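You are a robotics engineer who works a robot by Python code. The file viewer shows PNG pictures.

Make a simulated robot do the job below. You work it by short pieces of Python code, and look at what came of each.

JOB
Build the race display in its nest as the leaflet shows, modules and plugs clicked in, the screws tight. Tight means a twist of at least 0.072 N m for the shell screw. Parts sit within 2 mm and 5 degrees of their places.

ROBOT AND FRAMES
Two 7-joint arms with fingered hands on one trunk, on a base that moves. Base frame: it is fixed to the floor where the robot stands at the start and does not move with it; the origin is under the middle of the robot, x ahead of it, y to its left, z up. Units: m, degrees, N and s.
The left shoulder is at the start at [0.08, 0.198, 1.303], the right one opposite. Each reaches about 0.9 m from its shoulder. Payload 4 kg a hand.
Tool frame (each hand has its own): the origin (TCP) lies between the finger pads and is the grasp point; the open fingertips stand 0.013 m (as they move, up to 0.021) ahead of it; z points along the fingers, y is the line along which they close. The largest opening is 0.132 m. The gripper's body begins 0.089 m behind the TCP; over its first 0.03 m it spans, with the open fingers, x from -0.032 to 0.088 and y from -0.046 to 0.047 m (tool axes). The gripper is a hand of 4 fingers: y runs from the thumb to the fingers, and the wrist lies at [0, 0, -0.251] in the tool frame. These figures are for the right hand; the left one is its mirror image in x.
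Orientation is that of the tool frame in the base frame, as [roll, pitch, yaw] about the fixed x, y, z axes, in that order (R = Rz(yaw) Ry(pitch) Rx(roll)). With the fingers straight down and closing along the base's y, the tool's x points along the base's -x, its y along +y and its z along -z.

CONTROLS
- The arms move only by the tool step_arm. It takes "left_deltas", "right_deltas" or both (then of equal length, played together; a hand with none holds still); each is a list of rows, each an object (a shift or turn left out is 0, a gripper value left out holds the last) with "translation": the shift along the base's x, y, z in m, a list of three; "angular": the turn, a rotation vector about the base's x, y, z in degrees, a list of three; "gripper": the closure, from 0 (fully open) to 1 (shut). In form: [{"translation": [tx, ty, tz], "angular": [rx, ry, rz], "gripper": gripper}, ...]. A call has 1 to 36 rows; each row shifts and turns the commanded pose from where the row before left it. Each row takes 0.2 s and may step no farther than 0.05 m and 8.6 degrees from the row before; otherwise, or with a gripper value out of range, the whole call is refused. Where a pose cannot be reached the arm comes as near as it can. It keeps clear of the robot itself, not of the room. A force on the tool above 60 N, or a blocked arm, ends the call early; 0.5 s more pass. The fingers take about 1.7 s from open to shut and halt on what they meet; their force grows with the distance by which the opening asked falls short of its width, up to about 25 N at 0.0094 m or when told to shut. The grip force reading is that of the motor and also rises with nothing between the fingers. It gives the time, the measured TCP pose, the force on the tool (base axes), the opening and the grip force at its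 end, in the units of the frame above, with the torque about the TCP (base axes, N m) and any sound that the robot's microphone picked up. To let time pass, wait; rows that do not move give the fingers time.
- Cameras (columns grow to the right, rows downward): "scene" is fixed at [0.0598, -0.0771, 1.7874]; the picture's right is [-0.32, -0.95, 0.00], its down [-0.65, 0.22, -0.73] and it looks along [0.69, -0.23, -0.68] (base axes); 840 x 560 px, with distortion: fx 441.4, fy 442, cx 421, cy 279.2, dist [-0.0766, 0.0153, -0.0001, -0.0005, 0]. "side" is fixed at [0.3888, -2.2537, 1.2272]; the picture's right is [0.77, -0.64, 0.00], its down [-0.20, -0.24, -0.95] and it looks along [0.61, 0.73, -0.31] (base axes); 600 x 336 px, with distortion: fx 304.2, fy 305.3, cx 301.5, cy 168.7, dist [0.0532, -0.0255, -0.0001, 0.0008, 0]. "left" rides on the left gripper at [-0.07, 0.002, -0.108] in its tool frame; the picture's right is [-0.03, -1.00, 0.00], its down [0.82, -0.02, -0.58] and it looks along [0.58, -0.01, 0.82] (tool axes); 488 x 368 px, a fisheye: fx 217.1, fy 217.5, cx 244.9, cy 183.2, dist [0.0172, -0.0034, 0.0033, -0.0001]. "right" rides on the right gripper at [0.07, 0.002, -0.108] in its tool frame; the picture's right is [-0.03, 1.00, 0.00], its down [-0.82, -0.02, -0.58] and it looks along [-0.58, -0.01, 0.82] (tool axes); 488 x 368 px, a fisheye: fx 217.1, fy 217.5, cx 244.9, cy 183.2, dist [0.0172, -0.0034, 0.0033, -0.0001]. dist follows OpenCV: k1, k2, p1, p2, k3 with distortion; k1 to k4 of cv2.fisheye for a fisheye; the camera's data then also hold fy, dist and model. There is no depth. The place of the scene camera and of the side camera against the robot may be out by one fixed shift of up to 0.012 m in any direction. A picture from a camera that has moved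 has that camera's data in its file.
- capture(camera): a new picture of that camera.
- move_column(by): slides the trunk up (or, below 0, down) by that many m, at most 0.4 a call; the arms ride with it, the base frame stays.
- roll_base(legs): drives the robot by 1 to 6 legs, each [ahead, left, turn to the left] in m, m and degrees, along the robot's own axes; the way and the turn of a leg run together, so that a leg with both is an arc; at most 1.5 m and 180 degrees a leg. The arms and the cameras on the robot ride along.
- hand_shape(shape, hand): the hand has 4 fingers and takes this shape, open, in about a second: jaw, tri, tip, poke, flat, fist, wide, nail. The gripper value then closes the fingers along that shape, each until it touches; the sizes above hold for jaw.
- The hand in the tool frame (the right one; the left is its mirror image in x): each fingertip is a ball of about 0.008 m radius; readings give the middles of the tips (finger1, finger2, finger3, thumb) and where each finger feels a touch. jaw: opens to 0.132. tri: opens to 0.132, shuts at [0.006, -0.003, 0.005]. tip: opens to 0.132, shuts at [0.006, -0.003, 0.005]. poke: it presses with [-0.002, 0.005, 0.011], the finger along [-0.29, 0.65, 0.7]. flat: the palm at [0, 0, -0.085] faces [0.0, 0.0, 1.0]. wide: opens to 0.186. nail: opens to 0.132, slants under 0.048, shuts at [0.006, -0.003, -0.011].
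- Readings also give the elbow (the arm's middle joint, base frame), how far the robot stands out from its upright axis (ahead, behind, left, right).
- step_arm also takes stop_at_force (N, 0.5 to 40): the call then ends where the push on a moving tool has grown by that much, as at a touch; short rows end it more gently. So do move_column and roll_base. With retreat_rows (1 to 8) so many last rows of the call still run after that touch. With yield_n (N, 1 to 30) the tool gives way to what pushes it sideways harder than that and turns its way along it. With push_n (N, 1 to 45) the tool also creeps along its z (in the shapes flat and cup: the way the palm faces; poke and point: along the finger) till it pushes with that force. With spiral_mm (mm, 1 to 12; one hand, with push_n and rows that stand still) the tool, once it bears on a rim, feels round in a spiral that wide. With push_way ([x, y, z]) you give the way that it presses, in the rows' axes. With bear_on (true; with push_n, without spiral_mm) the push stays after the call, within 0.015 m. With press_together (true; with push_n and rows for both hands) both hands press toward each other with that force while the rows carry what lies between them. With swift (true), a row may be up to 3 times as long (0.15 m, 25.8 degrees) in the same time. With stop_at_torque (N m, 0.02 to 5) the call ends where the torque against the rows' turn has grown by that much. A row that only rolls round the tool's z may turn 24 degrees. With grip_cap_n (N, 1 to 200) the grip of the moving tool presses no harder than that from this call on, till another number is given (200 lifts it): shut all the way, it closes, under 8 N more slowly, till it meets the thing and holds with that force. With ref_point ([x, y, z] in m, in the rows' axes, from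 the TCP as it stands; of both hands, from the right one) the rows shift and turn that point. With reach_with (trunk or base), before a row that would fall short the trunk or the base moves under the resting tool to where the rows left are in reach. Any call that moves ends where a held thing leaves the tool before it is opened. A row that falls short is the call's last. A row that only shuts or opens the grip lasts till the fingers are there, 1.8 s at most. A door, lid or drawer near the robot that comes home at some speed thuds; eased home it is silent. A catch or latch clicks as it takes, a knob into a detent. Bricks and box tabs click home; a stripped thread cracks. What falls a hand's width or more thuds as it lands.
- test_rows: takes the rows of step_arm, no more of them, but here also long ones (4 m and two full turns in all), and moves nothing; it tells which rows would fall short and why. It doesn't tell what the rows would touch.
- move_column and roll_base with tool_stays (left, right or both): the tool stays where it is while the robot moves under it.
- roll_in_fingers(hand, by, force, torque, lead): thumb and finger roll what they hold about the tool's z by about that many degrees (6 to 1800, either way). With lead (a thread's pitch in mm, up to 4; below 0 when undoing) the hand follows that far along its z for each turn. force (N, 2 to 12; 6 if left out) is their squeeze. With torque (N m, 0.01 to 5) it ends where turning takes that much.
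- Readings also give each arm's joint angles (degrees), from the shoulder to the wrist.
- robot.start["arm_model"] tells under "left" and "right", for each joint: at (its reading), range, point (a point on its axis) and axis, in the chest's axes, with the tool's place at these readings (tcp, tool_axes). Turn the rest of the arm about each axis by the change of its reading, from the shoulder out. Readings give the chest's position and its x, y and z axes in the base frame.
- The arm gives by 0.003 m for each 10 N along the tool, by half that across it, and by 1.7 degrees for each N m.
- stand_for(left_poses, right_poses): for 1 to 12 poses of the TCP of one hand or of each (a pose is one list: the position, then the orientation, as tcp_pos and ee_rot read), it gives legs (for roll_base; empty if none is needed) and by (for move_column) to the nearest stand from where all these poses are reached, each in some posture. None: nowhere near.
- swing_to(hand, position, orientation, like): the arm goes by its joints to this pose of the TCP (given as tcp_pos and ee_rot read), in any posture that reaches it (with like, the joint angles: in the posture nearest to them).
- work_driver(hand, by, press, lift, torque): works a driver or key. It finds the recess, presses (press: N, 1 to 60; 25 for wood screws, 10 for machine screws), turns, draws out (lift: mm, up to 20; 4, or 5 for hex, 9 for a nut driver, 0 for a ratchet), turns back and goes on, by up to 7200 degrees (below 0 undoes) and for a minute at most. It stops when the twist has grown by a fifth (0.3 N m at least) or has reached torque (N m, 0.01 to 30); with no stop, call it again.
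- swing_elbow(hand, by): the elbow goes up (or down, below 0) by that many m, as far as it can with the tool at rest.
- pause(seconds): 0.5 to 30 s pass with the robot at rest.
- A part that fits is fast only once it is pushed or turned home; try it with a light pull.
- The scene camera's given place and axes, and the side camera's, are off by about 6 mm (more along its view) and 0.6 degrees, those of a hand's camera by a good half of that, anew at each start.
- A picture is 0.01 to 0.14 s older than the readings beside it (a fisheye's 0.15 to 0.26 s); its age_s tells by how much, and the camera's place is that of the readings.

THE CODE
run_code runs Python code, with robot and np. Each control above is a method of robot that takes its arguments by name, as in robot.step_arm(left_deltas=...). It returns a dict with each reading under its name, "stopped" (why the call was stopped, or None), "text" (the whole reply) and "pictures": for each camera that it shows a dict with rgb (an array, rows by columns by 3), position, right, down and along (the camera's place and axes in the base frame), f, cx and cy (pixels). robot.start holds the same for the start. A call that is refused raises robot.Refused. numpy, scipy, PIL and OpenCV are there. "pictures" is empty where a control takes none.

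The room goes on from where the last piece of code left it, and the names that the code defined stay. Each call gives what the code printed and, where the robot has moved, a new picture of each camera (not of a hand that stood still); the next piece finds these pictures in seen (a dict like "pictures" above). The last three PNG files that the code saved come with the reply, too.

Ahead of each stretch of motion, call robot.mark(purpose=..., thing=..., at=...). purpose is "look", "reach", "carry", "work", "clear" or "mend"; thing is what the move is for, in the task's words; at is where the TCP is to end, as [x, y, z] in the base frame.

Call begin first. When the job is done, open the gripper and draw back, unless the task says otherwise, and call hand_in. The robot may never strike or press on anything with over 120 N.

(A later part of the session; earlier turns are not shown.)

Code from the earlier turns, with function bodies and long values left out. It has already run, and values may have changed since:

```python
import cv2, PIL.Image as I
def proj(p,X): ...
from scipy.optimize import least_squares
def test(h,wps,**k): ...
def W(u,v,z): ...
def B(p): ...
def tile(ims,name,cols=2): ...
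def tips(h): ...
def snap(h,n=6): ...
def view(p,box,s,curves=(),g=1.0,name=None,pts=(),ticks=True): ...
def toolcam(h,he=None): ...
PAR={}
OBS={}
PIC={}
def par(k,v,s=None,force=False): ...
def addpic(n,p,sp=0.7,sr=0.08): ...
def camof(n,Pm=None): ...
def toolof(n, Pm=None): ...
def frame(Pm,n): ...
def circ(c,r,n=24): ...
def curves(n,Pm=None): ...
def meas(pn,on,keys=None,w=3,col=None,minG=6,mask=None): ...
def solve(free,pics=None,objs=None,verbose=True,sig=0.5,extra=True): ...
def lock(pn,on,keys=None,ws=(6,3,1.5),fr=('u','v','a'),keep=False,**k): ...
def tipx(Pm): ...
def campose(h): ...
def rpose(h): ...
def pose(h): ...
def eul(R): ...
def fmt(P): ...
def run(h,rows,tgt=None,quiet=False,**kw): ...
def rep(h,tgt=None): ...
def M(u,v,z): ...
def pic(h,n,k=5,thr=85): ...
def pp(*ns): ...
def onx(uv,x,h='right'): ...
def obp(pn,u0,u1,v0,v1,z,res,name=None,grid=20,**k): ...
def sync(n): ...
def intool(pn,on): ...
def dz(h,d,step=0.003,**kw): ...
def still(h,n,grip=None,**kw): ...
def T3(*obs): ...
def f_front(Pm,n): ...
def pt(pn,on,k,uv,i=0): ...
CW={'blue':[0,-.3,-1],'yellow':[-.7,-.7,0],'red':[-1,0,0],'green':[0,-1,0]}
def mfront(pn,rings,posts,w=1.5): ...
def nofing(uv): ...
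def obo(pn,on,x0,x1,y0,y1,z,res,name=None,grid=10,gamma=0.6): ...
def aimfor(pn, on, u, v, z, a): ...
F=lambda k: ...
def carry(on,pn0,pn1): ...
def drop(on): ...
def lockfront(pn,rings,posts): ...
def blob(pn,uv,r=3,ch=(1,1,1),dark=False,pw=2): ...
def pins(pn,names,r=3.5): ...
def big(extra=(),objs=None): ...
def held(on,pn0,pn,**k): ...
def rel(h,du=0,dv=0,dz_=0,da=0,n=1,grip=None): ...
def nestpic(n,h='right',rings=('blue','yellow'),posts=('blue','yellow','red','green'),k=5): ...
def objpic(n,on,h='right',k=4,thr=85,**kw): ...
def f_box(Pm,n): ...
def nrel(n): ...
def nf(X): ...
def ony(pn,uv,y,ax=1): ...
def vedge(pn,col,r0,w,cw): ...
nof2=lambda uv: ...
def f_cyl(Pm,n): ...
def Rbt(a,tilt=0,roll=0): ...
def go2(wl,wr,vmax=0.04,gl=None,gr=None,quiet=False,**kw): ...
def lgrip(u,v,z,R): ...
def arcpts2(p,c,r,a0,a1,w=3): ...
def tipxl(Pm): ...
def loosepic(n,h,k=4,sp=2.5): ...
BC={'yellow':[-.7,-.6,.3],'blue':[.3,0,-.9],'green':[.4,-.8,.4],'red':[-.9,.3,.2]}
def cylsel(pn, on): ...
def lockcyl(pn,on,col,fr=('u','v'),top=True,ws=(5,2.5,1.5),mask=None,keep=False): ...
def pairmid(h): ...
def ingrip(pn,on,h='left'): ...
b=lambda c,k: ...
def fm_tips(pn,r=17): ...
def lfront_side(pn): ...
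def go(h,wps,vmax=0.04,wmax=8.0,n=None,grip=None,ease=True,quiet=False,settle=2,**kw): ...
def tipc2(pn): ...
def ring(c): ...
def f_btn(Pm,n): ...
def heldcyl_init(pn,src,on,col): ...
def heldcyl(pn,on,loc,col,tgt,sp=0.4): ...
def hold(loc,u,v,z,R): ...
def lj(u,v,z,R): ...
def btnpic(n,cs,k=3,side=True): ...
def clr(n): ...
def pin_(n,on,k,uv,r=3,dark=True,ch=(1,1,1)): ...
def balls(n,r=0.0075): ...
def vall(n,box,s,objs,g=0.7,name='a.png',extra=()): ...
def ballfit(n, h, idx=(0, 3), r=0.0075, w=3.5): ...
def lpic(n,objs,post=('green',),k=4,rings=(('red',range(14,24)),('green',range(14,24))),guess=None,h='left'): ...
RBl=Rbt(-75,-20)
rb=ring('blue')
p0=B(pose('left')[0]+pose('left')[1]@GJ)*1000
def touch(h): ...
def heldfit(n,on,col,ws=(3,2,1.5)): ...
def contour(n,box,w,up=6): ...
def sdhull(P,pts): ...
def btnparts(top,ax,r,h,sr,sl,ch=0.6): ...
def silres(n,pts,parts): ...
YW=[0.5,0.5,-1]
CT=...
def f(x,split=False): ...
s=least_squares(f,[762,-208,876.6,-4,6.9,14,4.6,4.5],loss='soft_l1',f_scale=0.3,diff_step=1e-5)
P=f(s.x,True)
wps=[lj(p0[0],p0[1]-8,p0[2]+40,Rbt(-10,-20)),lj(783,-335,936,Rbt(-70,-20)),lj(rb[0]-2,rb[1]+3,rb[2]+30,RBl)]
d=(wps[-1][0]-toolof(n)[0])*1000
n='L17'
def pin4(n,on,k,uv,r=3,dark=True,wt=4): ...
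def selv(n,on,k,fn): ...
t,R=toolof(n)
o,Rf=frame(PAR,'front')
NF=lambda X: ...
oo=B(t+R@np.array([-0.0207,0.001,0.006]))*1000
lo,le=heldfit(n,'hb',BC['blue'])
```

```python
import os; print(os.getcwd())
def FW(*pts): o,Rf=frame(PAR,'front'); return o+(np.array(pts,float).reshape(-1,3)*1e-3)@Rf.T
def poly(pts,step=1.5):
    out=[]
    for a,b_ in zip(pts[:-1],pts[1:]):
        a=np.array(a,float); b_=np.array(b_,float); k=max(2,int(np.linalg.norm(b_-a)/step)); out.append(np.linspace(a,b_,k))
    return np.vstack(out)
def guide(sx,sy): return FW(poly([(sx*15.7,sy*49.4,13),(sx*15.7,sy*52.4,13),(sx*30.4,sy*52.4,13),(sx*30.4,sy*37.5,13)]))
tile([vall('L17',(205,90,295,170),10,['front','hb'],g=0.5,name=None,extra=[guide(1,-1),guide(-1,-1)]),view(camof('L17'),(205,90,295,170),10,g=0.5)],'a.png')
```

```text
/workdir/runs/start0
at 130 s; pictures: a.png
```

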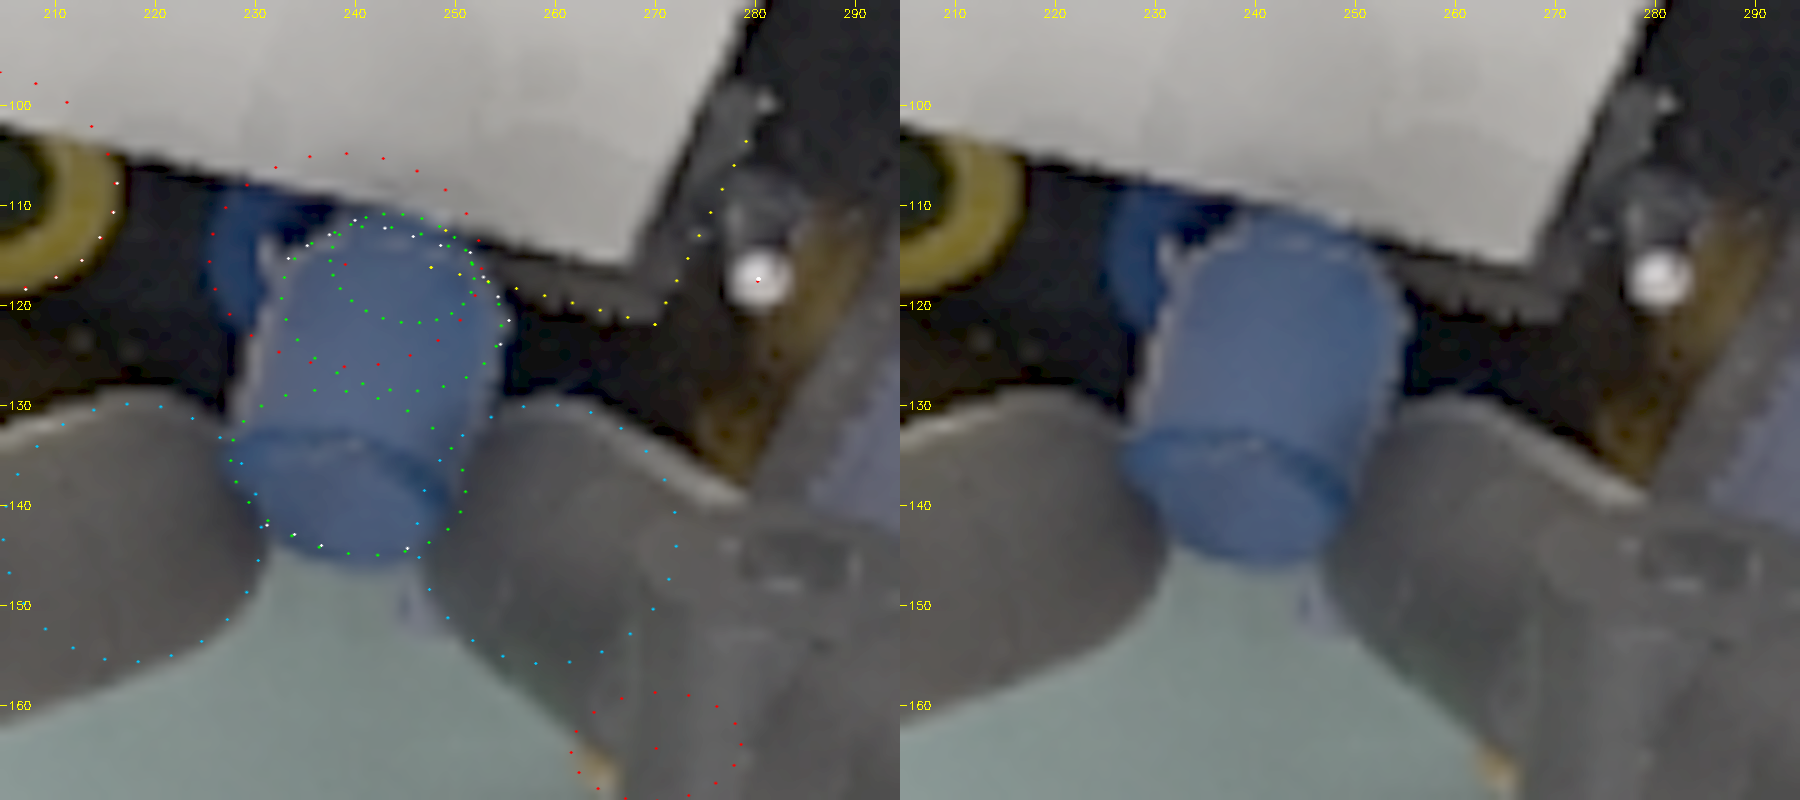

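```python
robot.mark(purpose='mend',thing='blue button',at=(pose('left')[0]+M(-1.5,-7,3)).tolist())
t0,R0=pose('left')
run('left',rel('left',0,0,3.0)+rel('left',-1.5,-7.0,0.5,n=2)+rel('left',n=2))
def npic(n,h,guess,pts,rings=(),k=4,verbose=False,w0=None):
    # pose from point features (predicted places refined as blobs) and ring arcs
    clr(n); loosepic(n,h,k); d=(guess-toolof(n)[0])*1000
    for i in range(3): PAR[f'pic.{n}.{i}']=d[i]
    for it in range(2):
        C=curves('front')
        for key in pts: pin4(n,'front',key,proj(camof(n),C[key])[0],4 if it==0 else 3,key.startswith('pc'))
        solve(['pic.'+n],[n],['front'],False,extra=False)
    for c,fn in rings: meas(n,'front',[(c,selv(n,'front',c,fn))],1.5,CW[c],4)
    solve(['pic.'+n],[n],['front'],verbose,extra=False); sync(n); t,R=toolof(n); print(n,fmt((t,R)),'tips',NF(t+PIC[n]['tips'][[0,3]]@R.T).tolist())
n='L18'; npic(n,'left',t0+M(-1.5,-7,3.5),['pc_yellow','n_yellow','n_blue'],verbose=True)
tile([vall(n,(140,60,300,170),6,['front'],g=0.5,name=None,extra=[guide(1,-1),guide(-1,-1)]),view(camof(n),(205,90,275,156),10,g=0.5)],'a.png')
```

```text
t=131.1 left cam [ 791.6 -385.7  920.4] [-74.83 -20.13  -0.13] | read [ 790.3 -386.   922.5] [-74.9 -20.3  -0. ]
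   F [ 1.   0.2 -0.2] T [-0.01, 0.02, 0.0] open 0.0041 grip 7.3 q [-29.5, -2.2, 17.1, 93.8, 156.0, 115.4, 8.9]
   > left_mean force: [-0.16, -0.21, -0.18]
   > left_touch: [[-0.0212, 0.0069, 0.0056], -, -, [-0.02, -0.0045, 0.0061]]
   > right_mean force: [-0.09, 0.23, -0.2]
pic.L18 0=1.56(0.33) 1=-1.80(0.42) 2=2.46(0.47) 3=-0.01(0.12) 4=-0.01(0.12) 5=0.00(0.11)
med|r| 0.22 bad: [(('L18', 'front', 'n_yellow'), -0.7)]
L18 [ 792.6 -387.8  922.9] [-74.83 -20.14  -0.13] tips [[0.0, -71.0, 30.9], [23.0, -64.0, 30.7]]
at 131 s; pictures: scene, left, side, a.png
```

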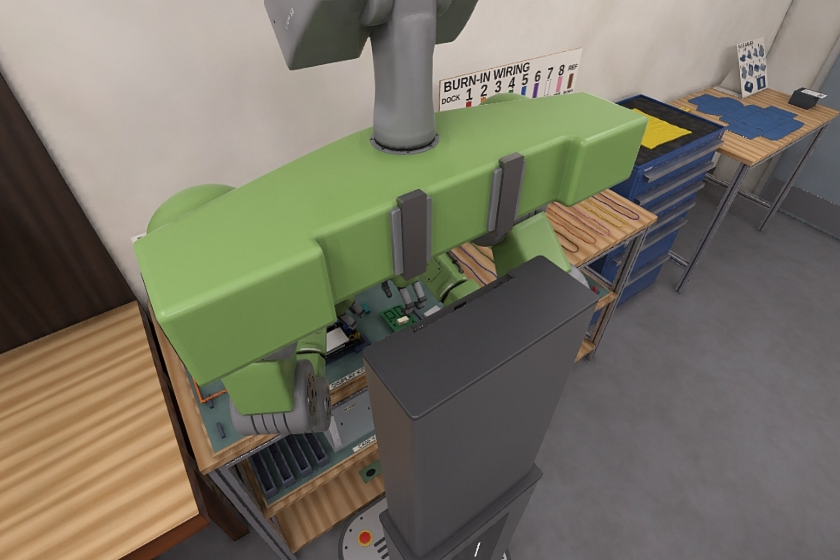

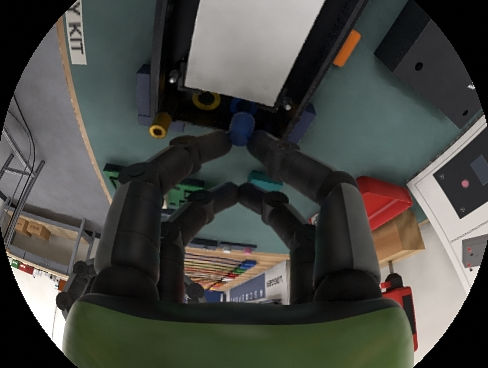

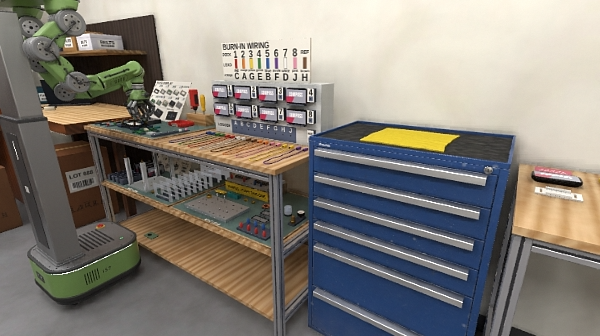

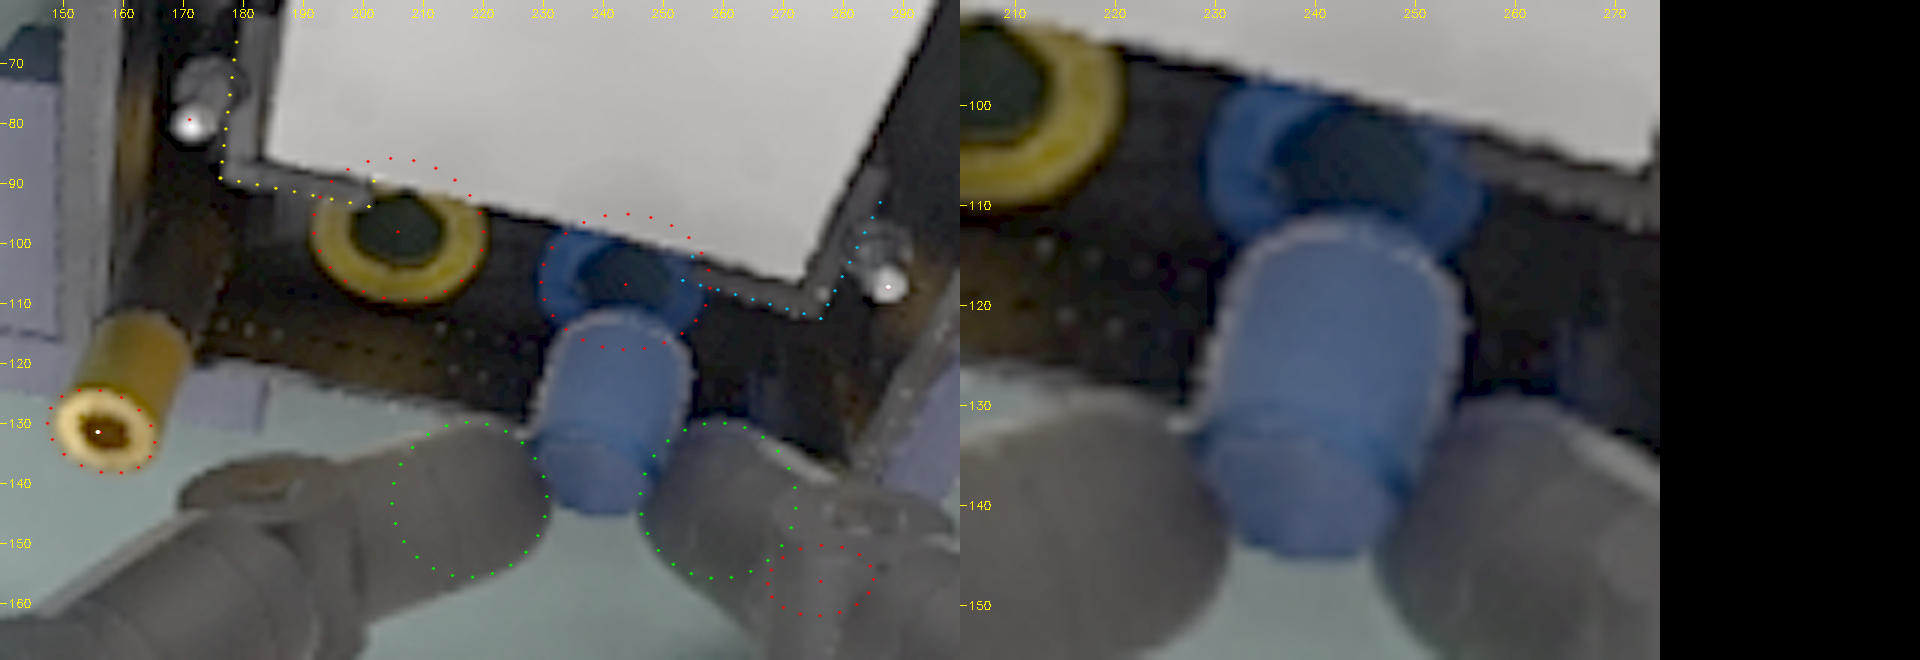

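```python
def toolparts(x,dims=(7.0,14.5,4.8,4.0)):
    top=np.array(x[:3])*1e-3; ax=np.array([np.sin(np.radians(x[3])),np.sin(np.radians(x[4])),0.]); ax[2]=np.sqrt(1-ax@ax); return top,ax,btnparts(top,ax,*dims)
def toolfit(n,sil,rim,x0,sd=(1.5,1.5,1.5,15,15),dims=(7.0,14.5,4.8,4.0)):
    q=toolcam(PIC[n]['hand']); sil=np.array(sil,float); rim=np.array(rim,float).reshape(-1,2)
    def f(x):
        top,ax,P=toolparts(x,dims); r1=np.min([sdhull(proj(q,p_),sil) for p_ in P],0)
        r2=sdhull(proj(q,P[0][:48]),rim) if len(rim) else []
        return np.r_[r1/0.4,np.array(r2)/0.4,(x-np.array(x0))/np.array(sd)]
    s=least_squares(f,x0,diff_step=None,loss='soft_l1'); cov=np.linalg.pinv(s.jac.T@s.jac); print('fit',np.round(s.x,2),'sd',np.round(np.sqrt(np.diag(cov)),2),'rms',np.round(np.std(s.fun[:-5])*0.4,2))
    top,ax,P=toolparts(s.x,dims); t,R=toolof(n); return top,ax,[t+p_@R.T for p_ in P],s.x
n='L18'
sil=[(243.5,110.6),(239,111.3),(236,112.8),(233,116),(231.3,120),(229.8,125),(247.5,111.5),(250.5,113.3),(253.5,117),(255,121),(254.3,126),(241,145.4),(238,145),(235,143.8),(232.5,142),(244,145.2),(246,144.3)]
rim=[(239,133.3),(244,135.6),(247.6,139.3),(234,133)]
top,ax,P,xb=toolfit(n,sil,rim,[-21,1,6,-28,-8]); t,R=toolof(n)
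print('top',NF(t+R@top),'end',NF(t+R@(top+ax*0.0185)),'axis',np.round(Rf.T@R@ax,3))
n='L16'
sil=[(241,114.2),(237,115),(234,117),(231,121),(245,114.8),(248.5,117),(251,120),(252.3,124),(251.3,129),(239,147.5),(236,147),(233,145.6),(242,147.3),(245,146)]
rim=[(238,132.5),(243,134),(246.5,137),(233,133.5)]
top0,ax0,P0,_=toolfit(n,sil,rim,[-20.2,1,6,-20,-3])
tile([view(camof('L18'),(215,100,275,156),14,[np.vstack(P)[::2]],g=0.5),view(camof('L16'),(215,100,275,156),14,[np.vstack(P0)[::2]],g=0.5)],'a.png')
```

```text
fit [-20.04   1.71   5.23 -33.23 -13.37] sd [0.41 0.19 0.91 1.05 1.03] rms 0.34
top [ 10.6 -66.1  29.5] end [ 13.5 -60.7  12. ] axis [ 0.157  0.291 -0.944]
fit [-18.67   1.55   6.72 -24.02  -6.61] sd [0.44 0.3  0.96 1.03 1.43] rms 0.27
at 131 s; pictures: a.png
```

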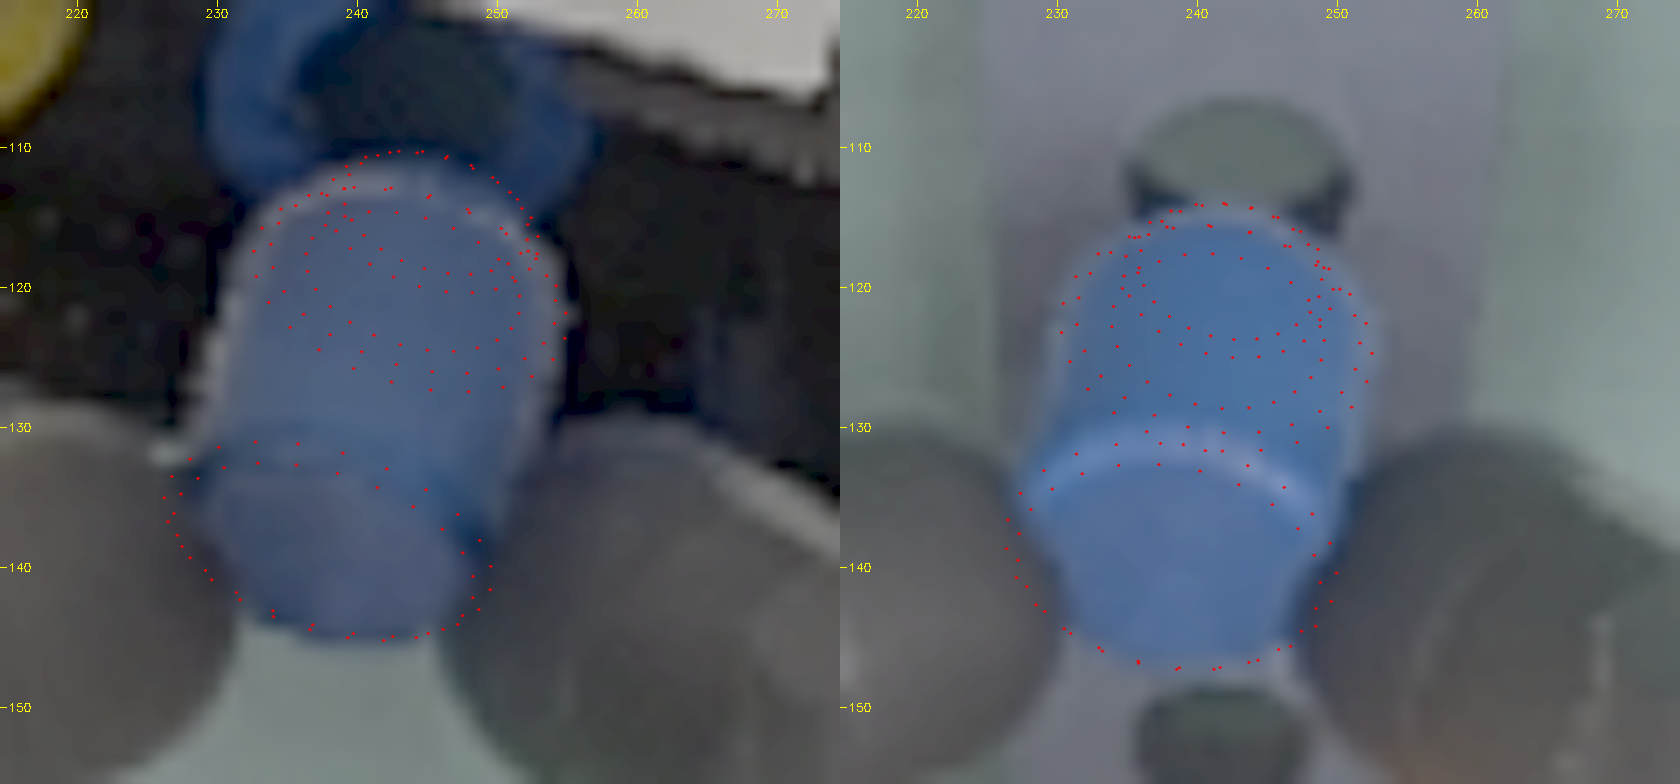

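```python
n='L18'; t,R=toolof(n)
top=np.array([-20.3,1.5,5.4])*1e-3; ax=toolparts([0,0,0,-32,-11.5])[1]; le=top+ax*0.0185
for roll in (-8,8):
    Rn=Rbt(-70,-30,roll); print(roll,np.round(Rf.T@Rn@ax,3))
Rn=min([Rbt(-70,-30,r_) for r_ in (-8,8)],key=lambda Q:(Q@ax)[2])
tgt=(FW((12.86,-63.5,3.5))[0]-Rn@le,Rn)
print('tips there',NF(tgt[0]+PIC[n]['tips']@Rn.T))
test('left',[tgt],vmax=0.004,wmax=4)
robot.mark(purpose='carry',thing='blue button',at=tgt[0].tolist())
go('left',[tgt],vmax=0.004,wmax=4.5)
n='L19'; npic(n,'left',tgt[0],['pc_yellow','n_yellow','n_blue'],verbose=True); t,R=toolof(n)
P=[t+p_@R.T for p_ in btnparts(top,ax,7.0,14.5,4.8,4.0)]; print('end',NF(t+R@le))
tile([vall(n,(140,60,300,170),6,['front'],g=0.5,name=None,extra=[guide(1,-1),np.vstack(P)[::2]]),view(camof(n),(205,90,275,156),10,g=0.5)],'a.png')
```

```text
-8 [ 0.065  0.064 -0.996]
8 [ 0.27   0.17  -0.948]
tips there [[  1.3 -69.6  25.3]
 [ 18.5 -95.9  42.9]
 [ 30.  -92.8  41.3]
 [ 23.9 -62.4  22.1]]
5 every row is in reach
left fingertips at the last pose, as now bent (base frame): [[0.848, -0.145, 0.906], [0.872, -0.167, 0.924], [0.882, -0.16, 0.922], [0.869, -0.132, 0.903]]
t=131.8 left cam [ 792.2 -384.6  919.3] [-72.24 -25.34  -4.26] | read [ 793.6 -383.3  920.2] [-72.3 -25.5  -4.3] | aim [ 794.9 -383.8  918.1] [-70. -30.  -8.]
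   F [0.6 0.2 0. ] T [-0.01, 0.0, -0.02] open 0.0041 grip 6.9 q [-25.3, -2.6, 15.6, 93.9, 164.5, 112.4, 8.7]
   > left_touch: [[-0.0214, 0.0076, 0.0062], -, -, [-0.0203, -0.0045, 0.006]]
   > left hand out of reach, approached as far as the arm can: row 3 (row 3: joint 5 at its end (1 is at the shoulder); short by 0.002 m and 3.0 degrees)
pic.L19 0=1.59(0.31) 1=-0.33(0.42) 2=1.74(0.40) 3=0.00(0.12) 4=-0.03(0.12) 5=-0.01(0.12)
med|r| 0.06 bad: [(('L19', 'front', 'n_yellow'), -0.7)]
L19 [ 793.6 -385.3  921. ] [-72.26 -25.36  -4.23] tips [[0.4, -69.9, 28.6], [23.2, -62.7, 26.8]]
end [ 12.7 -61.9   7.8]
at 132 s; pictures: scene, left, side, a.png
```

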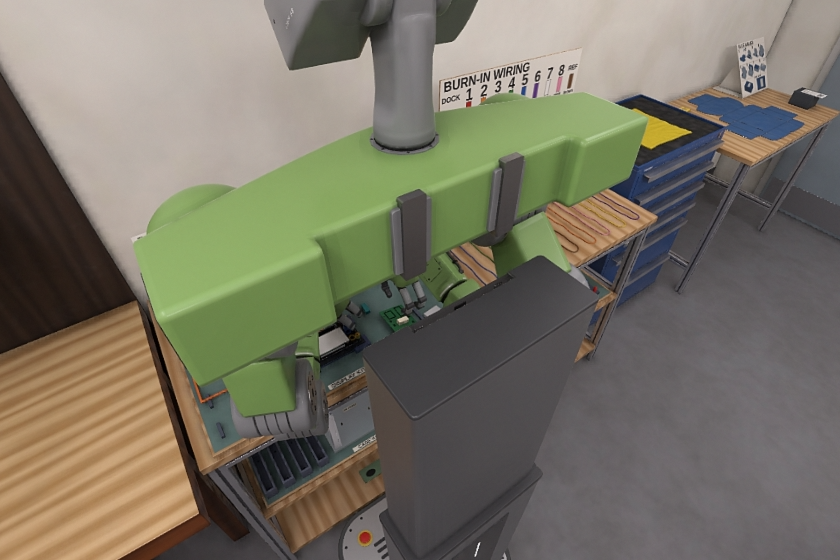

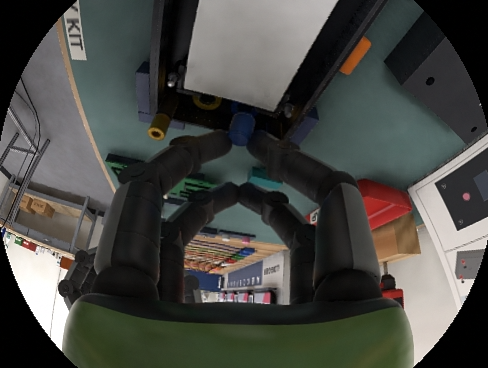

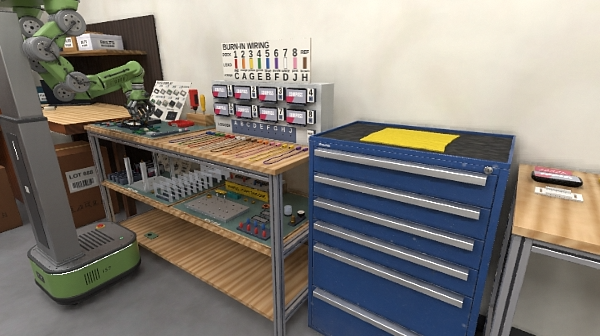

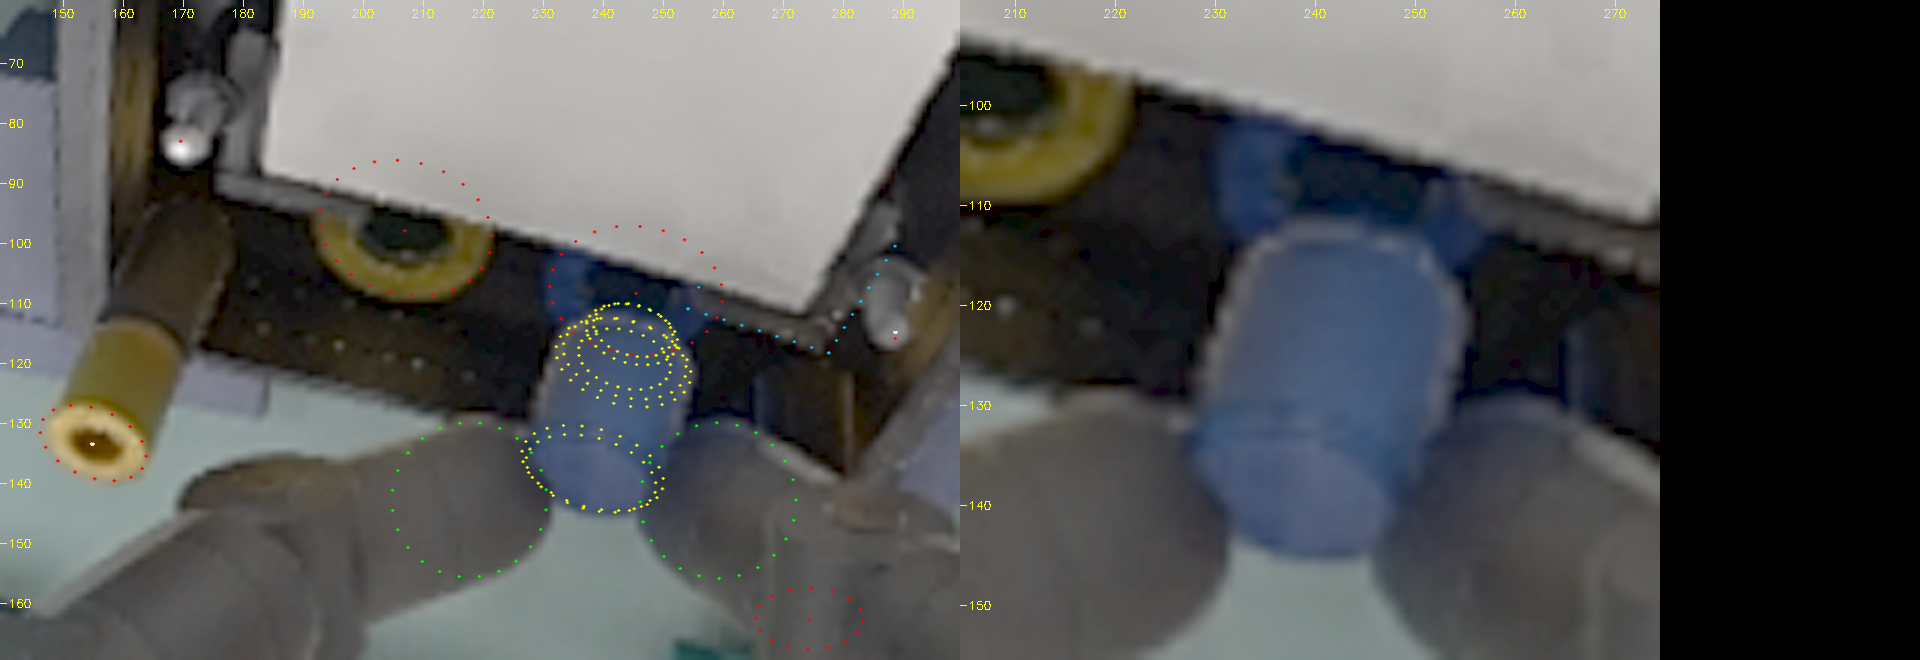

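```python
n='L19'; clr(n)
pin4(n,'front','pc_yellow',(155,133.5),3,True,2)
pt(n,'front','n_yellow',(170.2,84.0)); pt(n,'front','n_blue',(288.5,114.3))
for w in (2.5,1.5):
    meas(n,'front',[('yellow',selv(n,'front','yellow',lambda x,y:y>99))],w,CW['yellow'],3)
    meas(n,'front',[('blue',selv(n,'front','blue',lambda x,y:(y>103 and y<113 and x<240) or (y>112 and y<117 and x>255)))],w,CW['blue'],2)
    meas(n,'front',[('p_yellow',selv(n,'front','p_yellow',lambda x,y:y>132))],w,[-.7,-.55,.4],8)
    solve(['pic.'+n],[n],['front'],w==1.5,extra=False)
sync(n); t,R=toolof(n)
hole=lambda sx,sy,z=0: FW(circ((sx*12.86,sy*63.5,z),5.25,32))
sil=[(243.5,111.3),(239,111.6),(236,112.8),(233,116),(231.3,120),(229.8,125),(247.5,111.8),(250.5,113.3),(253.5,117),(255.3,121),(254.3,126),(241,145.4),(238,145),(235,143.8),(232.5,142),(244,145.2),(246,144.3)]
rim=[(239,133.6),(244,135.6),(247.6,139.3),(234,133.4)]
for dims in ((7,14.5,4.8,4),(7.2,14.5,4.7,3.5),(7.3,15,4.6,3.5)):
    top,ax,P,xb=toolfit(n,sil,rim,[-20.8,1.4,6,-30,-10],(0.7,1,0.7,15,15),dims)
    print('top',NF(t+R@top),'end',NF(t+R@(top+ax*(dims[1]+dims[3])*1e-3)),'axis',np.round(Rf.T@R@ax,3))
vall(n,(180,85,280,155),14,['front'],g=0.5,extra=[np.vstack([hole(1,-1),hole(-1,-1)]),np.vstack(P)[::2]])
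```

```text
pic.L19 0=1.58(0.34) 1=1.16(0.65) 2=2.85(0.59) 3=0.01(0.12) 4=0.01(0.12) 5=0.02(0.12)
med|r| 0.31 bad: []
fit [-19.79   1.69   5.66 -33.5  -13.33] sd [0.32 0.2  0.66 1.1  1.05] rms 0.45
top [ 11.3 -63.9  27.1] end [ 13.5 -60.3   9.1] axis [ 0.115  0.196 -0.974]
fit [-19.76   1.69   5.78 -35.04 -13.89] sd [0.29 0.23 0.6  1.17 1.24] rms 0.35
top [ 11.4 -64.   27. ] end [ 13.5 -59.9   9.6] axis [ 0.116  0.225 -0.967]
fit [-19.38   1.66   6.47 -34.88 -13.2 ] sd [0.32 0.27 0.68 1.11 1.4 ] rms 0.32
top [ 11.5 -64.6  26.6] end [ 13.5 -60.6   8.6] axis [ 0.106  0.218 -0.97 ]
at 132 s; pictures: a.png
```

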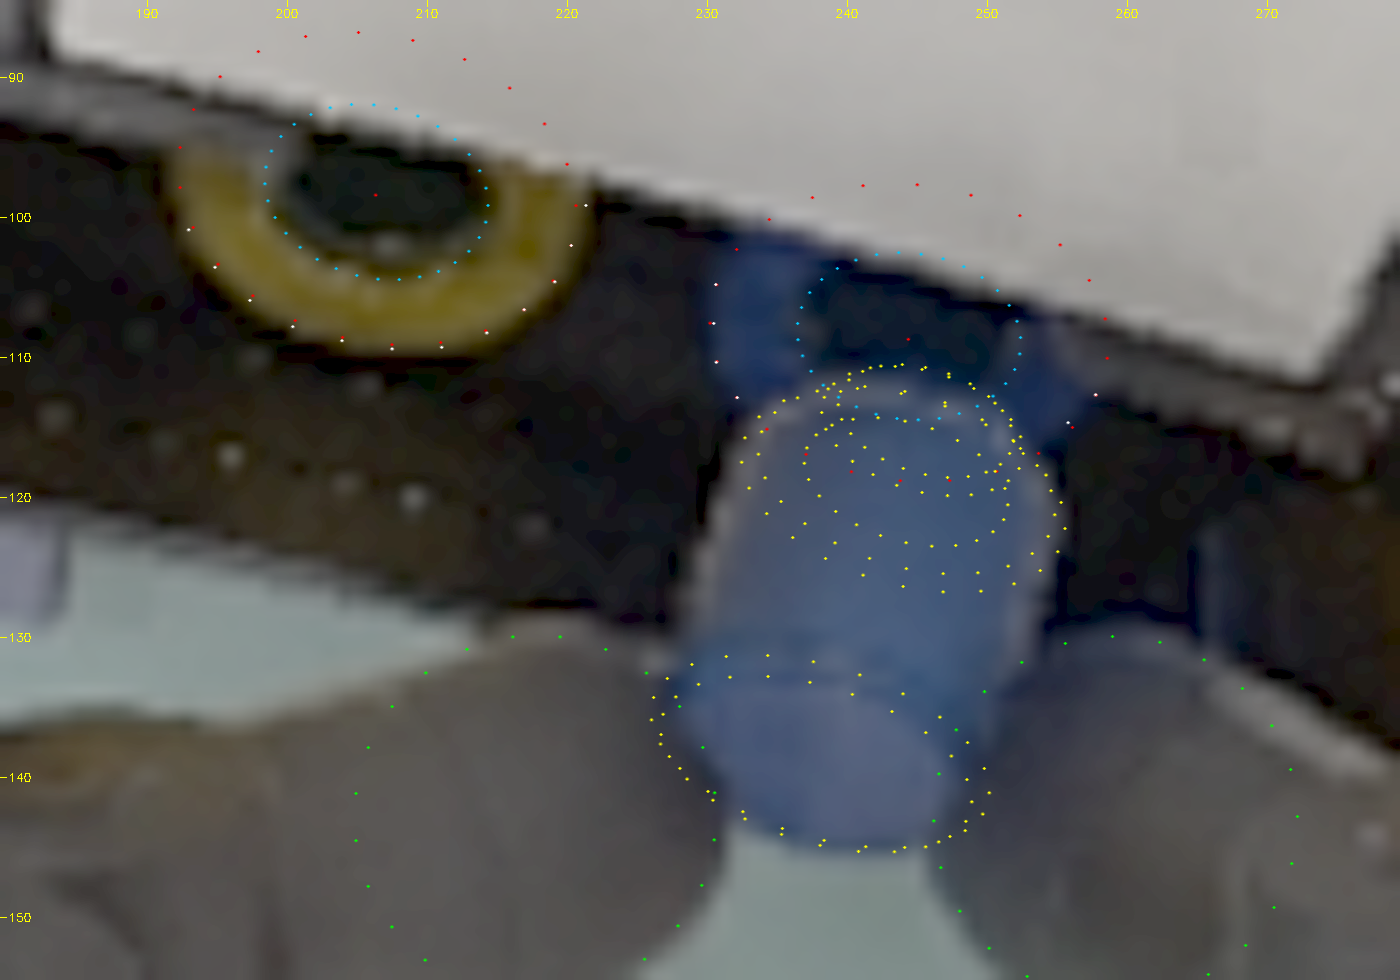

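```python
top,ax,P,xb=toolfit(n,sil,rim,[-20.8,1.4,6,-30,-10],(0.7,1,0.7,15,15),(7.1,14.5,4.7,3.8)); le=top+ax*0.0183
t0=pose('left')[0]; d=B(FW((12.86,-63.4,2.5))[0]-(t+R@le))*1000; print(d)
run('left',rel('left',d[0],d[1],d[2]*0.4)+rel('left',0,0,d[2]*0.6,n=2)+rel('left',n=2))
def lring(n,guess,k=4,h='left',sy=-1,arcs=None):
    clr(n); loosepic(n,h,k); d=(guess-toolof(n)[0])*1000
    for i in range(3): PAR[f'pic.{n}.{i}']=d[i]
    pin4(n,'front','pc_yellow',proj(camof(n),curves('front')['pc_yellow'])[0],4,True,2)
    solve(['pic.'+n],[n],['front'],False,extra=False)
    for w in (3,2,1.5):
        q=camof(n); e=proj(q,FW((-30,-49.4,12.5),(30,-49.4,12.5))); below=lambda x,y:y>e[0,1]+(x-e[0,0])*(e[1,1]-e[0,1])/(e[1,0]-e[0,0])+3
        meas(n,'front',[('yellow',selv(n,'front','yellow',below))],w,CW['yellow'],3)
        meas(n,'front',[('blue',selv(n,'front','blue',lambda x,y:below(x,y) and x<233 and y<116))],w,CW['blue'],2)
        pc=proj(q,curves('front')['pc_yellow'])[0]
        meas(n,'front',[('p_yellow',selv(n,'front','p_yellow',lambda x,y:y>pc[1]-1))],w,[-.7,-.55,.4],8)
        c=blob(n,proj(q,curves('front')['n_yellow'])[0],3.5,pw=1); pt(n,'front','n_yellow',c)
        solve(['pic.'+n],[n],['front'],w==1.5,extra=False)
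    sync(n); t,R=toolof(n); print(n,fmt((t,R)),'tips',NF(t+PIC[n]['tips'][[0,3]]@R.T).tolist())
n='L20'; lring(n,t0+M(*d)); t,R=toolof(n); print('end',NF(t+R@le))
P=[t+p_@R.T for p_ in btnparts(top,ax,7.1,14.5,4.7,3.8)]
tile([vall(n,(160,80,295,155),8,['front'],g=0.5,name=None,extra=[np.vstack([hole(1,-1),hole(-1,-1)]),np.vstack(P)[::2]]),view(camof(n),(215,95,275,155),10,g=0.5)],'a.png',1)
```

```text
fit [-19.78   1.69   5.71 -34.3  -13.59] sd [0.3  0.22 0.63 1.13 1.14] rms 0.39
[-0.6239 -3.3121 -6.8053]
t=132.7 left cam [ 792.  -387.5  916.5] [-72.3  -25.29  -4.17] | read [ 792.8 -385.9  917.1] [-72.3 -25.4  -4.2]
   F [ 0.1 -0.3  0.3] T [0.0, 0.02, 0.0] open 0.0 grip 5.9 q [-25.8, -2.3, 15.3, 93.5, 164.8, 111.5, 9.4]
   > left hand out of reach, approached as far as the arm can: row 3 (row 3: joint 5 at its end (1 is at the shoulder); short by 0.004 m and 0.0 degrees)
   > stopped in row 3 (left hand): the held thing left the tool; the commanded pose is now the measured one
pic.L20 0=1.41(0.33) 1=0.58(0.86) 2=2.91(0.74) 3=-0.01(0.12) 4=0.00(0.12) 5=0.01(0.12)
med|r| 0.23 bad: []
L20 [ 793.5 -387.4  919.4] [-72.29 -25.3   -4.18] tips [[5.3, -70.7, 24.9], [18.9, -67.0, 25.3]]
end [ 12.9 -63.6   6.6]
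at 133 s; pictures: scene, left, side, a.png
```

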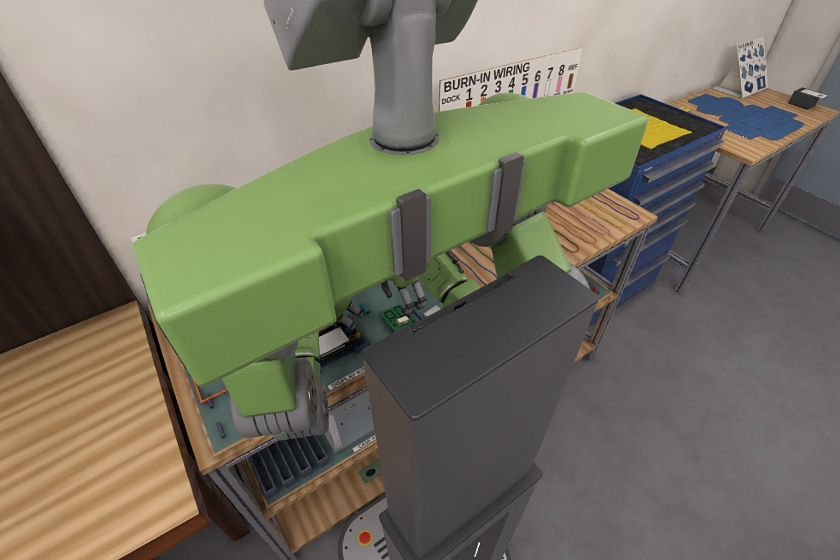

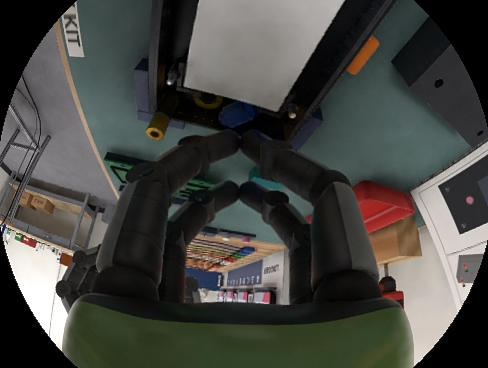

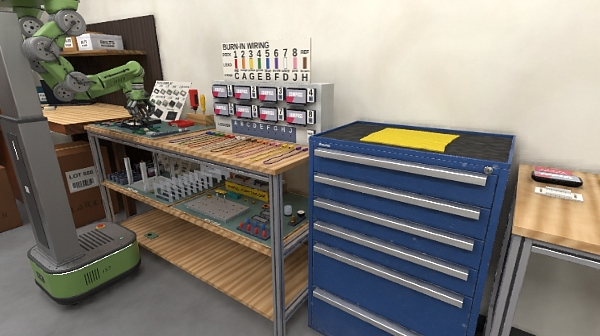

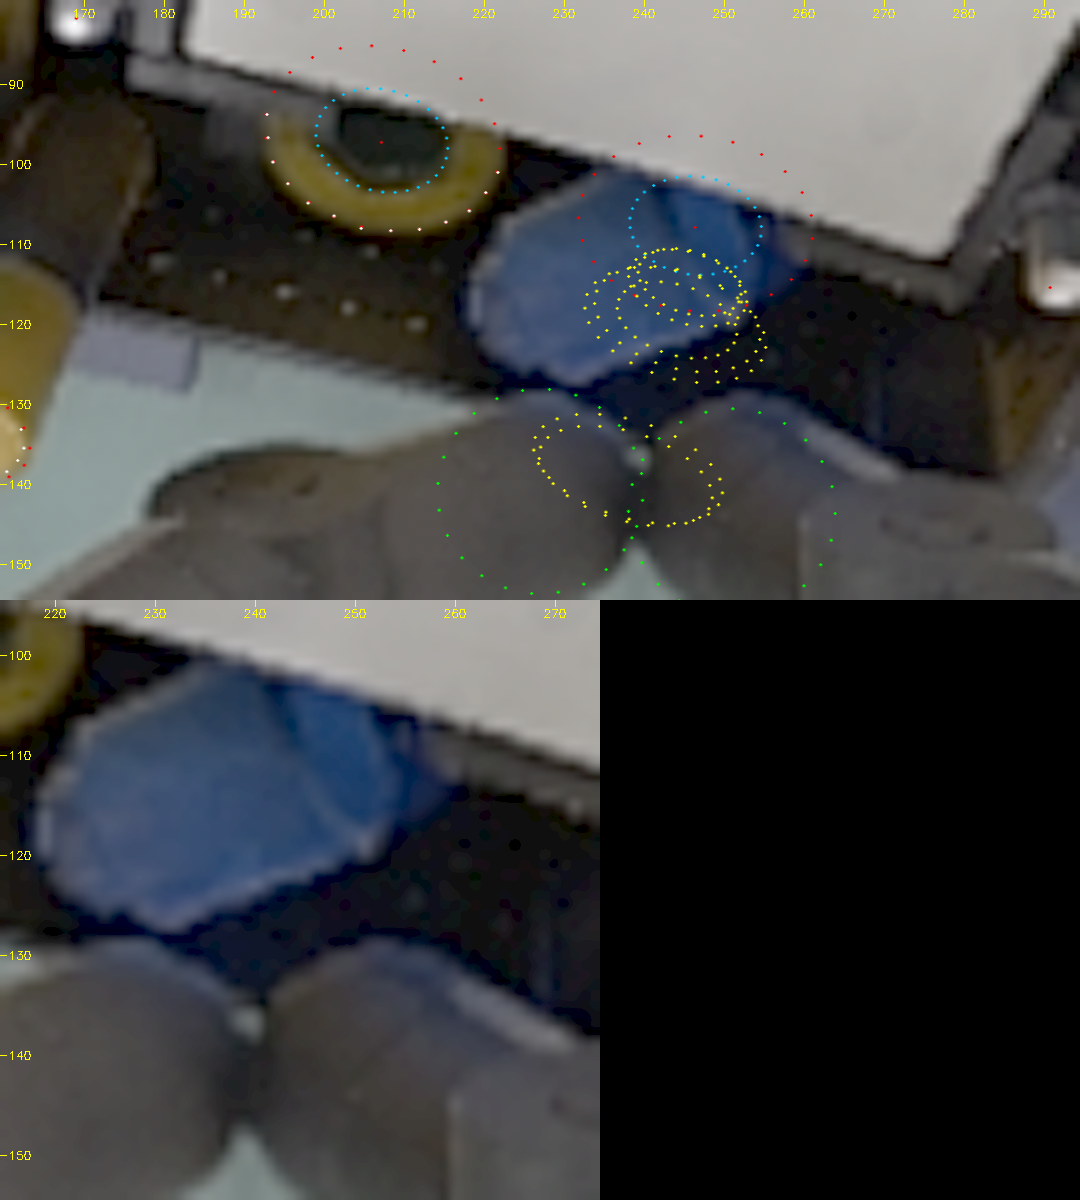

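```python
n='L20'; clr(n); addpic(n,snap('left',12),2.5,0.12); lring_=lring
d=(t0+M(-0.2,-2,-2)-toolof(n)[0])*1000
for i in range(3): PAR[f'pic.{n}.{i}']=d[i]
im=view(camof(n),(140,60,305,150),8,g=0.45); im2=view(camof(n),(210,92,270,135),16,g=0.45)
tile([im,im2],'a.png',1)
```

```text
at 133 s; pictures: a.png
```

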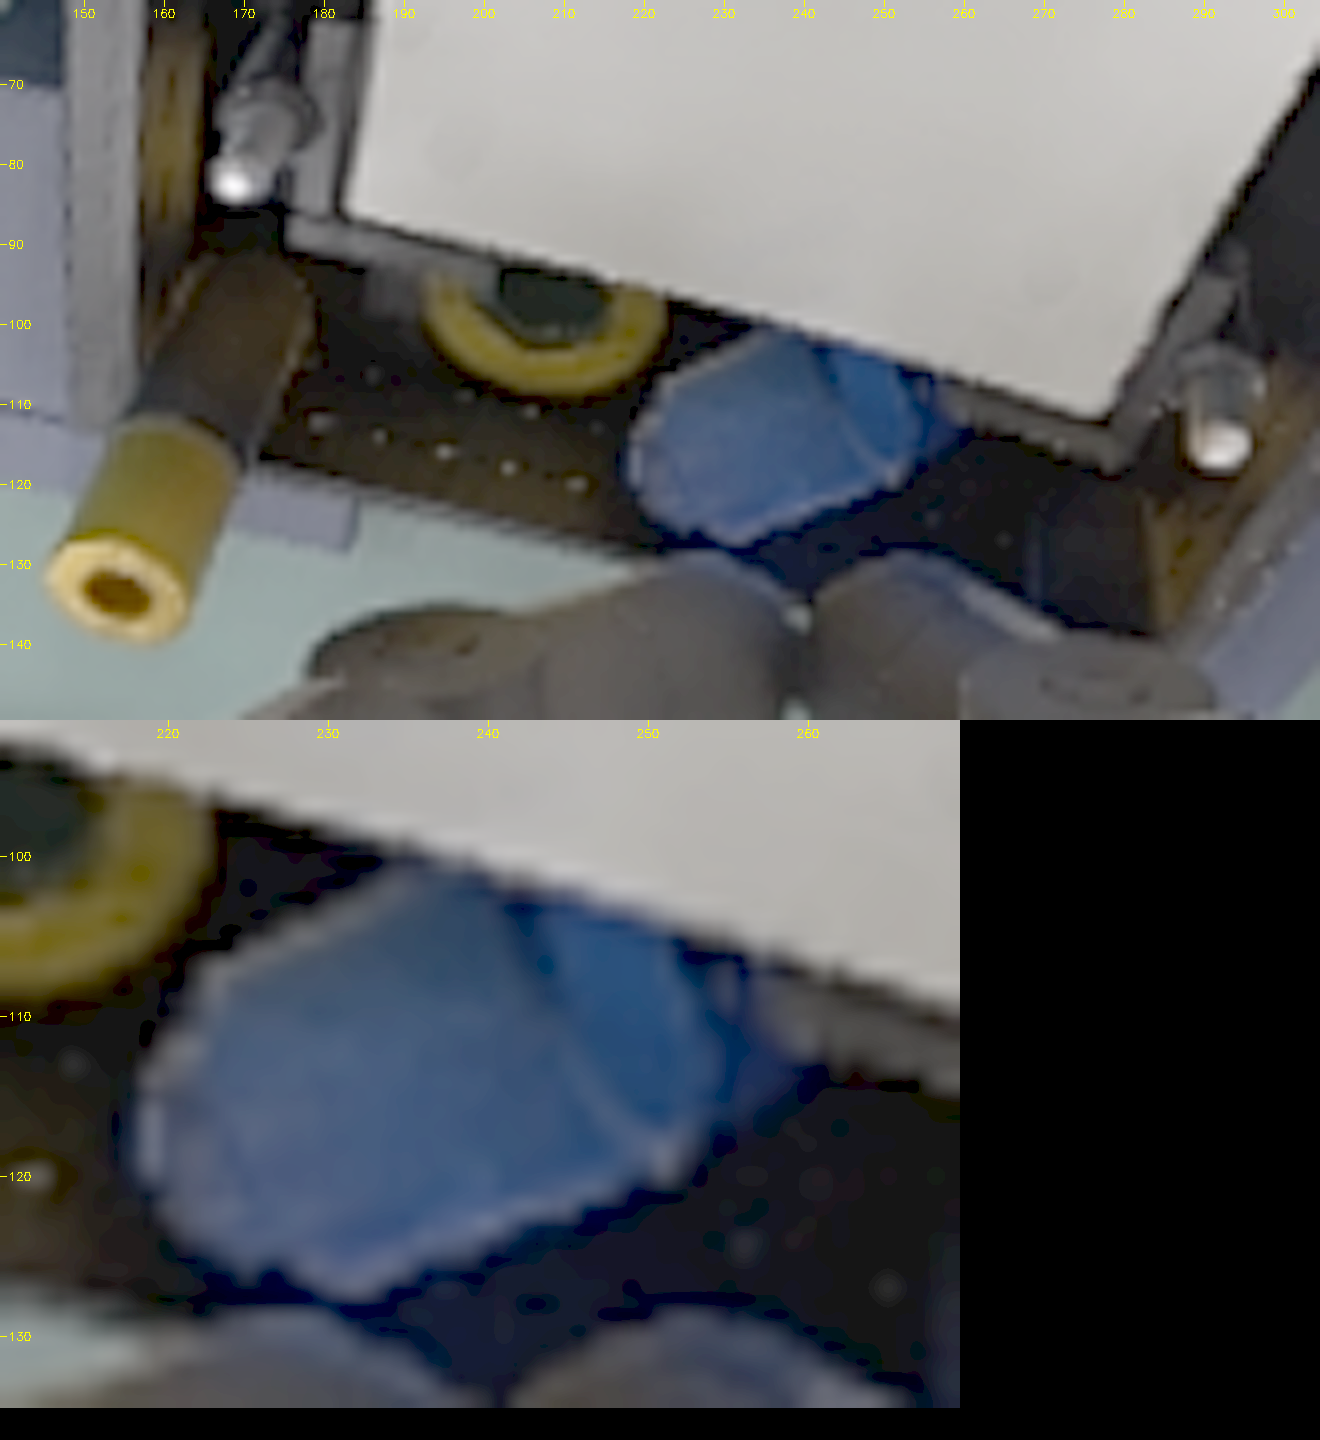

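```python
n='L20'
pin4(n,'front','pc_yellow',(154,133.5),3,True,2); pt(n,'front','n_yellow',(168.9,82.3)); pt(n,'front','n_blue',(292,115.2))
for w in (2.5,1.5):
    meas(n,'front',[('yellow',selv(n,'front','yellow',lambda x,y:y>99))],w,CW['yellow'],3)
    meas(n,'front',[('p_yellow',selv(n,'front','p_yellow',lambda x,y:y>132))],w,[-.7,-.55,.4],8)
    solve(['pic.'+n],[n],['front'],w==1.5,extra=False)
sync(n); t,R=toolof(n); print(fmt((t,R)))
DIM=(7.1,14.5,4.7,3.8)
def lyparts(x):
    a,e=np.radians(x[3]),np.radians(x[4]); ax=Rf@np.array([np.cos(a)*np.cos(e),np.sin(a)*np.cos(e),np.sin(e)]); top=FW(x[:3])[0]; return top,ax,btnparts(top,ax,*DIM,ch=0.7)
sil=np.array([(236,101),(231,103.5),(226,105.8),(222.3,107.7),(219,113),(218,118),(219.5,122),(223,125.3),(231.5,127.4),(236,125.8),(242,123),(248,120.6),(252,119),(254,115),(253.8,110),(252,106)])
rim=np.array([(243,105),(245.5,111),(248,115.5),(250.5,118)])
def f(x):
    top,ax,P=lyparts(x); q=camof(n)
    return np.r_[silres(n,sil,P)/0.4,sdhull(proj(q,P[0][:48]),rim)/0.5,(x[2]-7)/1.0,x[4]/4]
s=least_squares(f,[14,-60,7,-140,0],loss='soft_l1'); xb=s.x; top,ax,P=lyparts(xb); print(np.round(xb,2),np.std(s.fun),'stem end',NF(top+ax*0.0183))
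vall(n,(190,85,290,140),14,['front'],g=0.5,extra=[np.vstack([hole(1,-1),hole(-1,-1)]),np.vstack(P)[::2]])
```

```text
pic.L20 0=1.56(0.32) 1=-0.18(0.71) 2=2.26(0.63) 3=-0.00(0.12) 4=0.00(0.12) 5=0.01(0.12)
med|r| 0.18 bad: []
[ 793.4 -388.1  918.7] [-72.29 -25.29  -4.17]
[  12.    -56.26    8.41 -130.88    3.44] 1.3112531546570494 stem end [  0.  -70.1   9.5]
at 133 s; pictures: a.png
```

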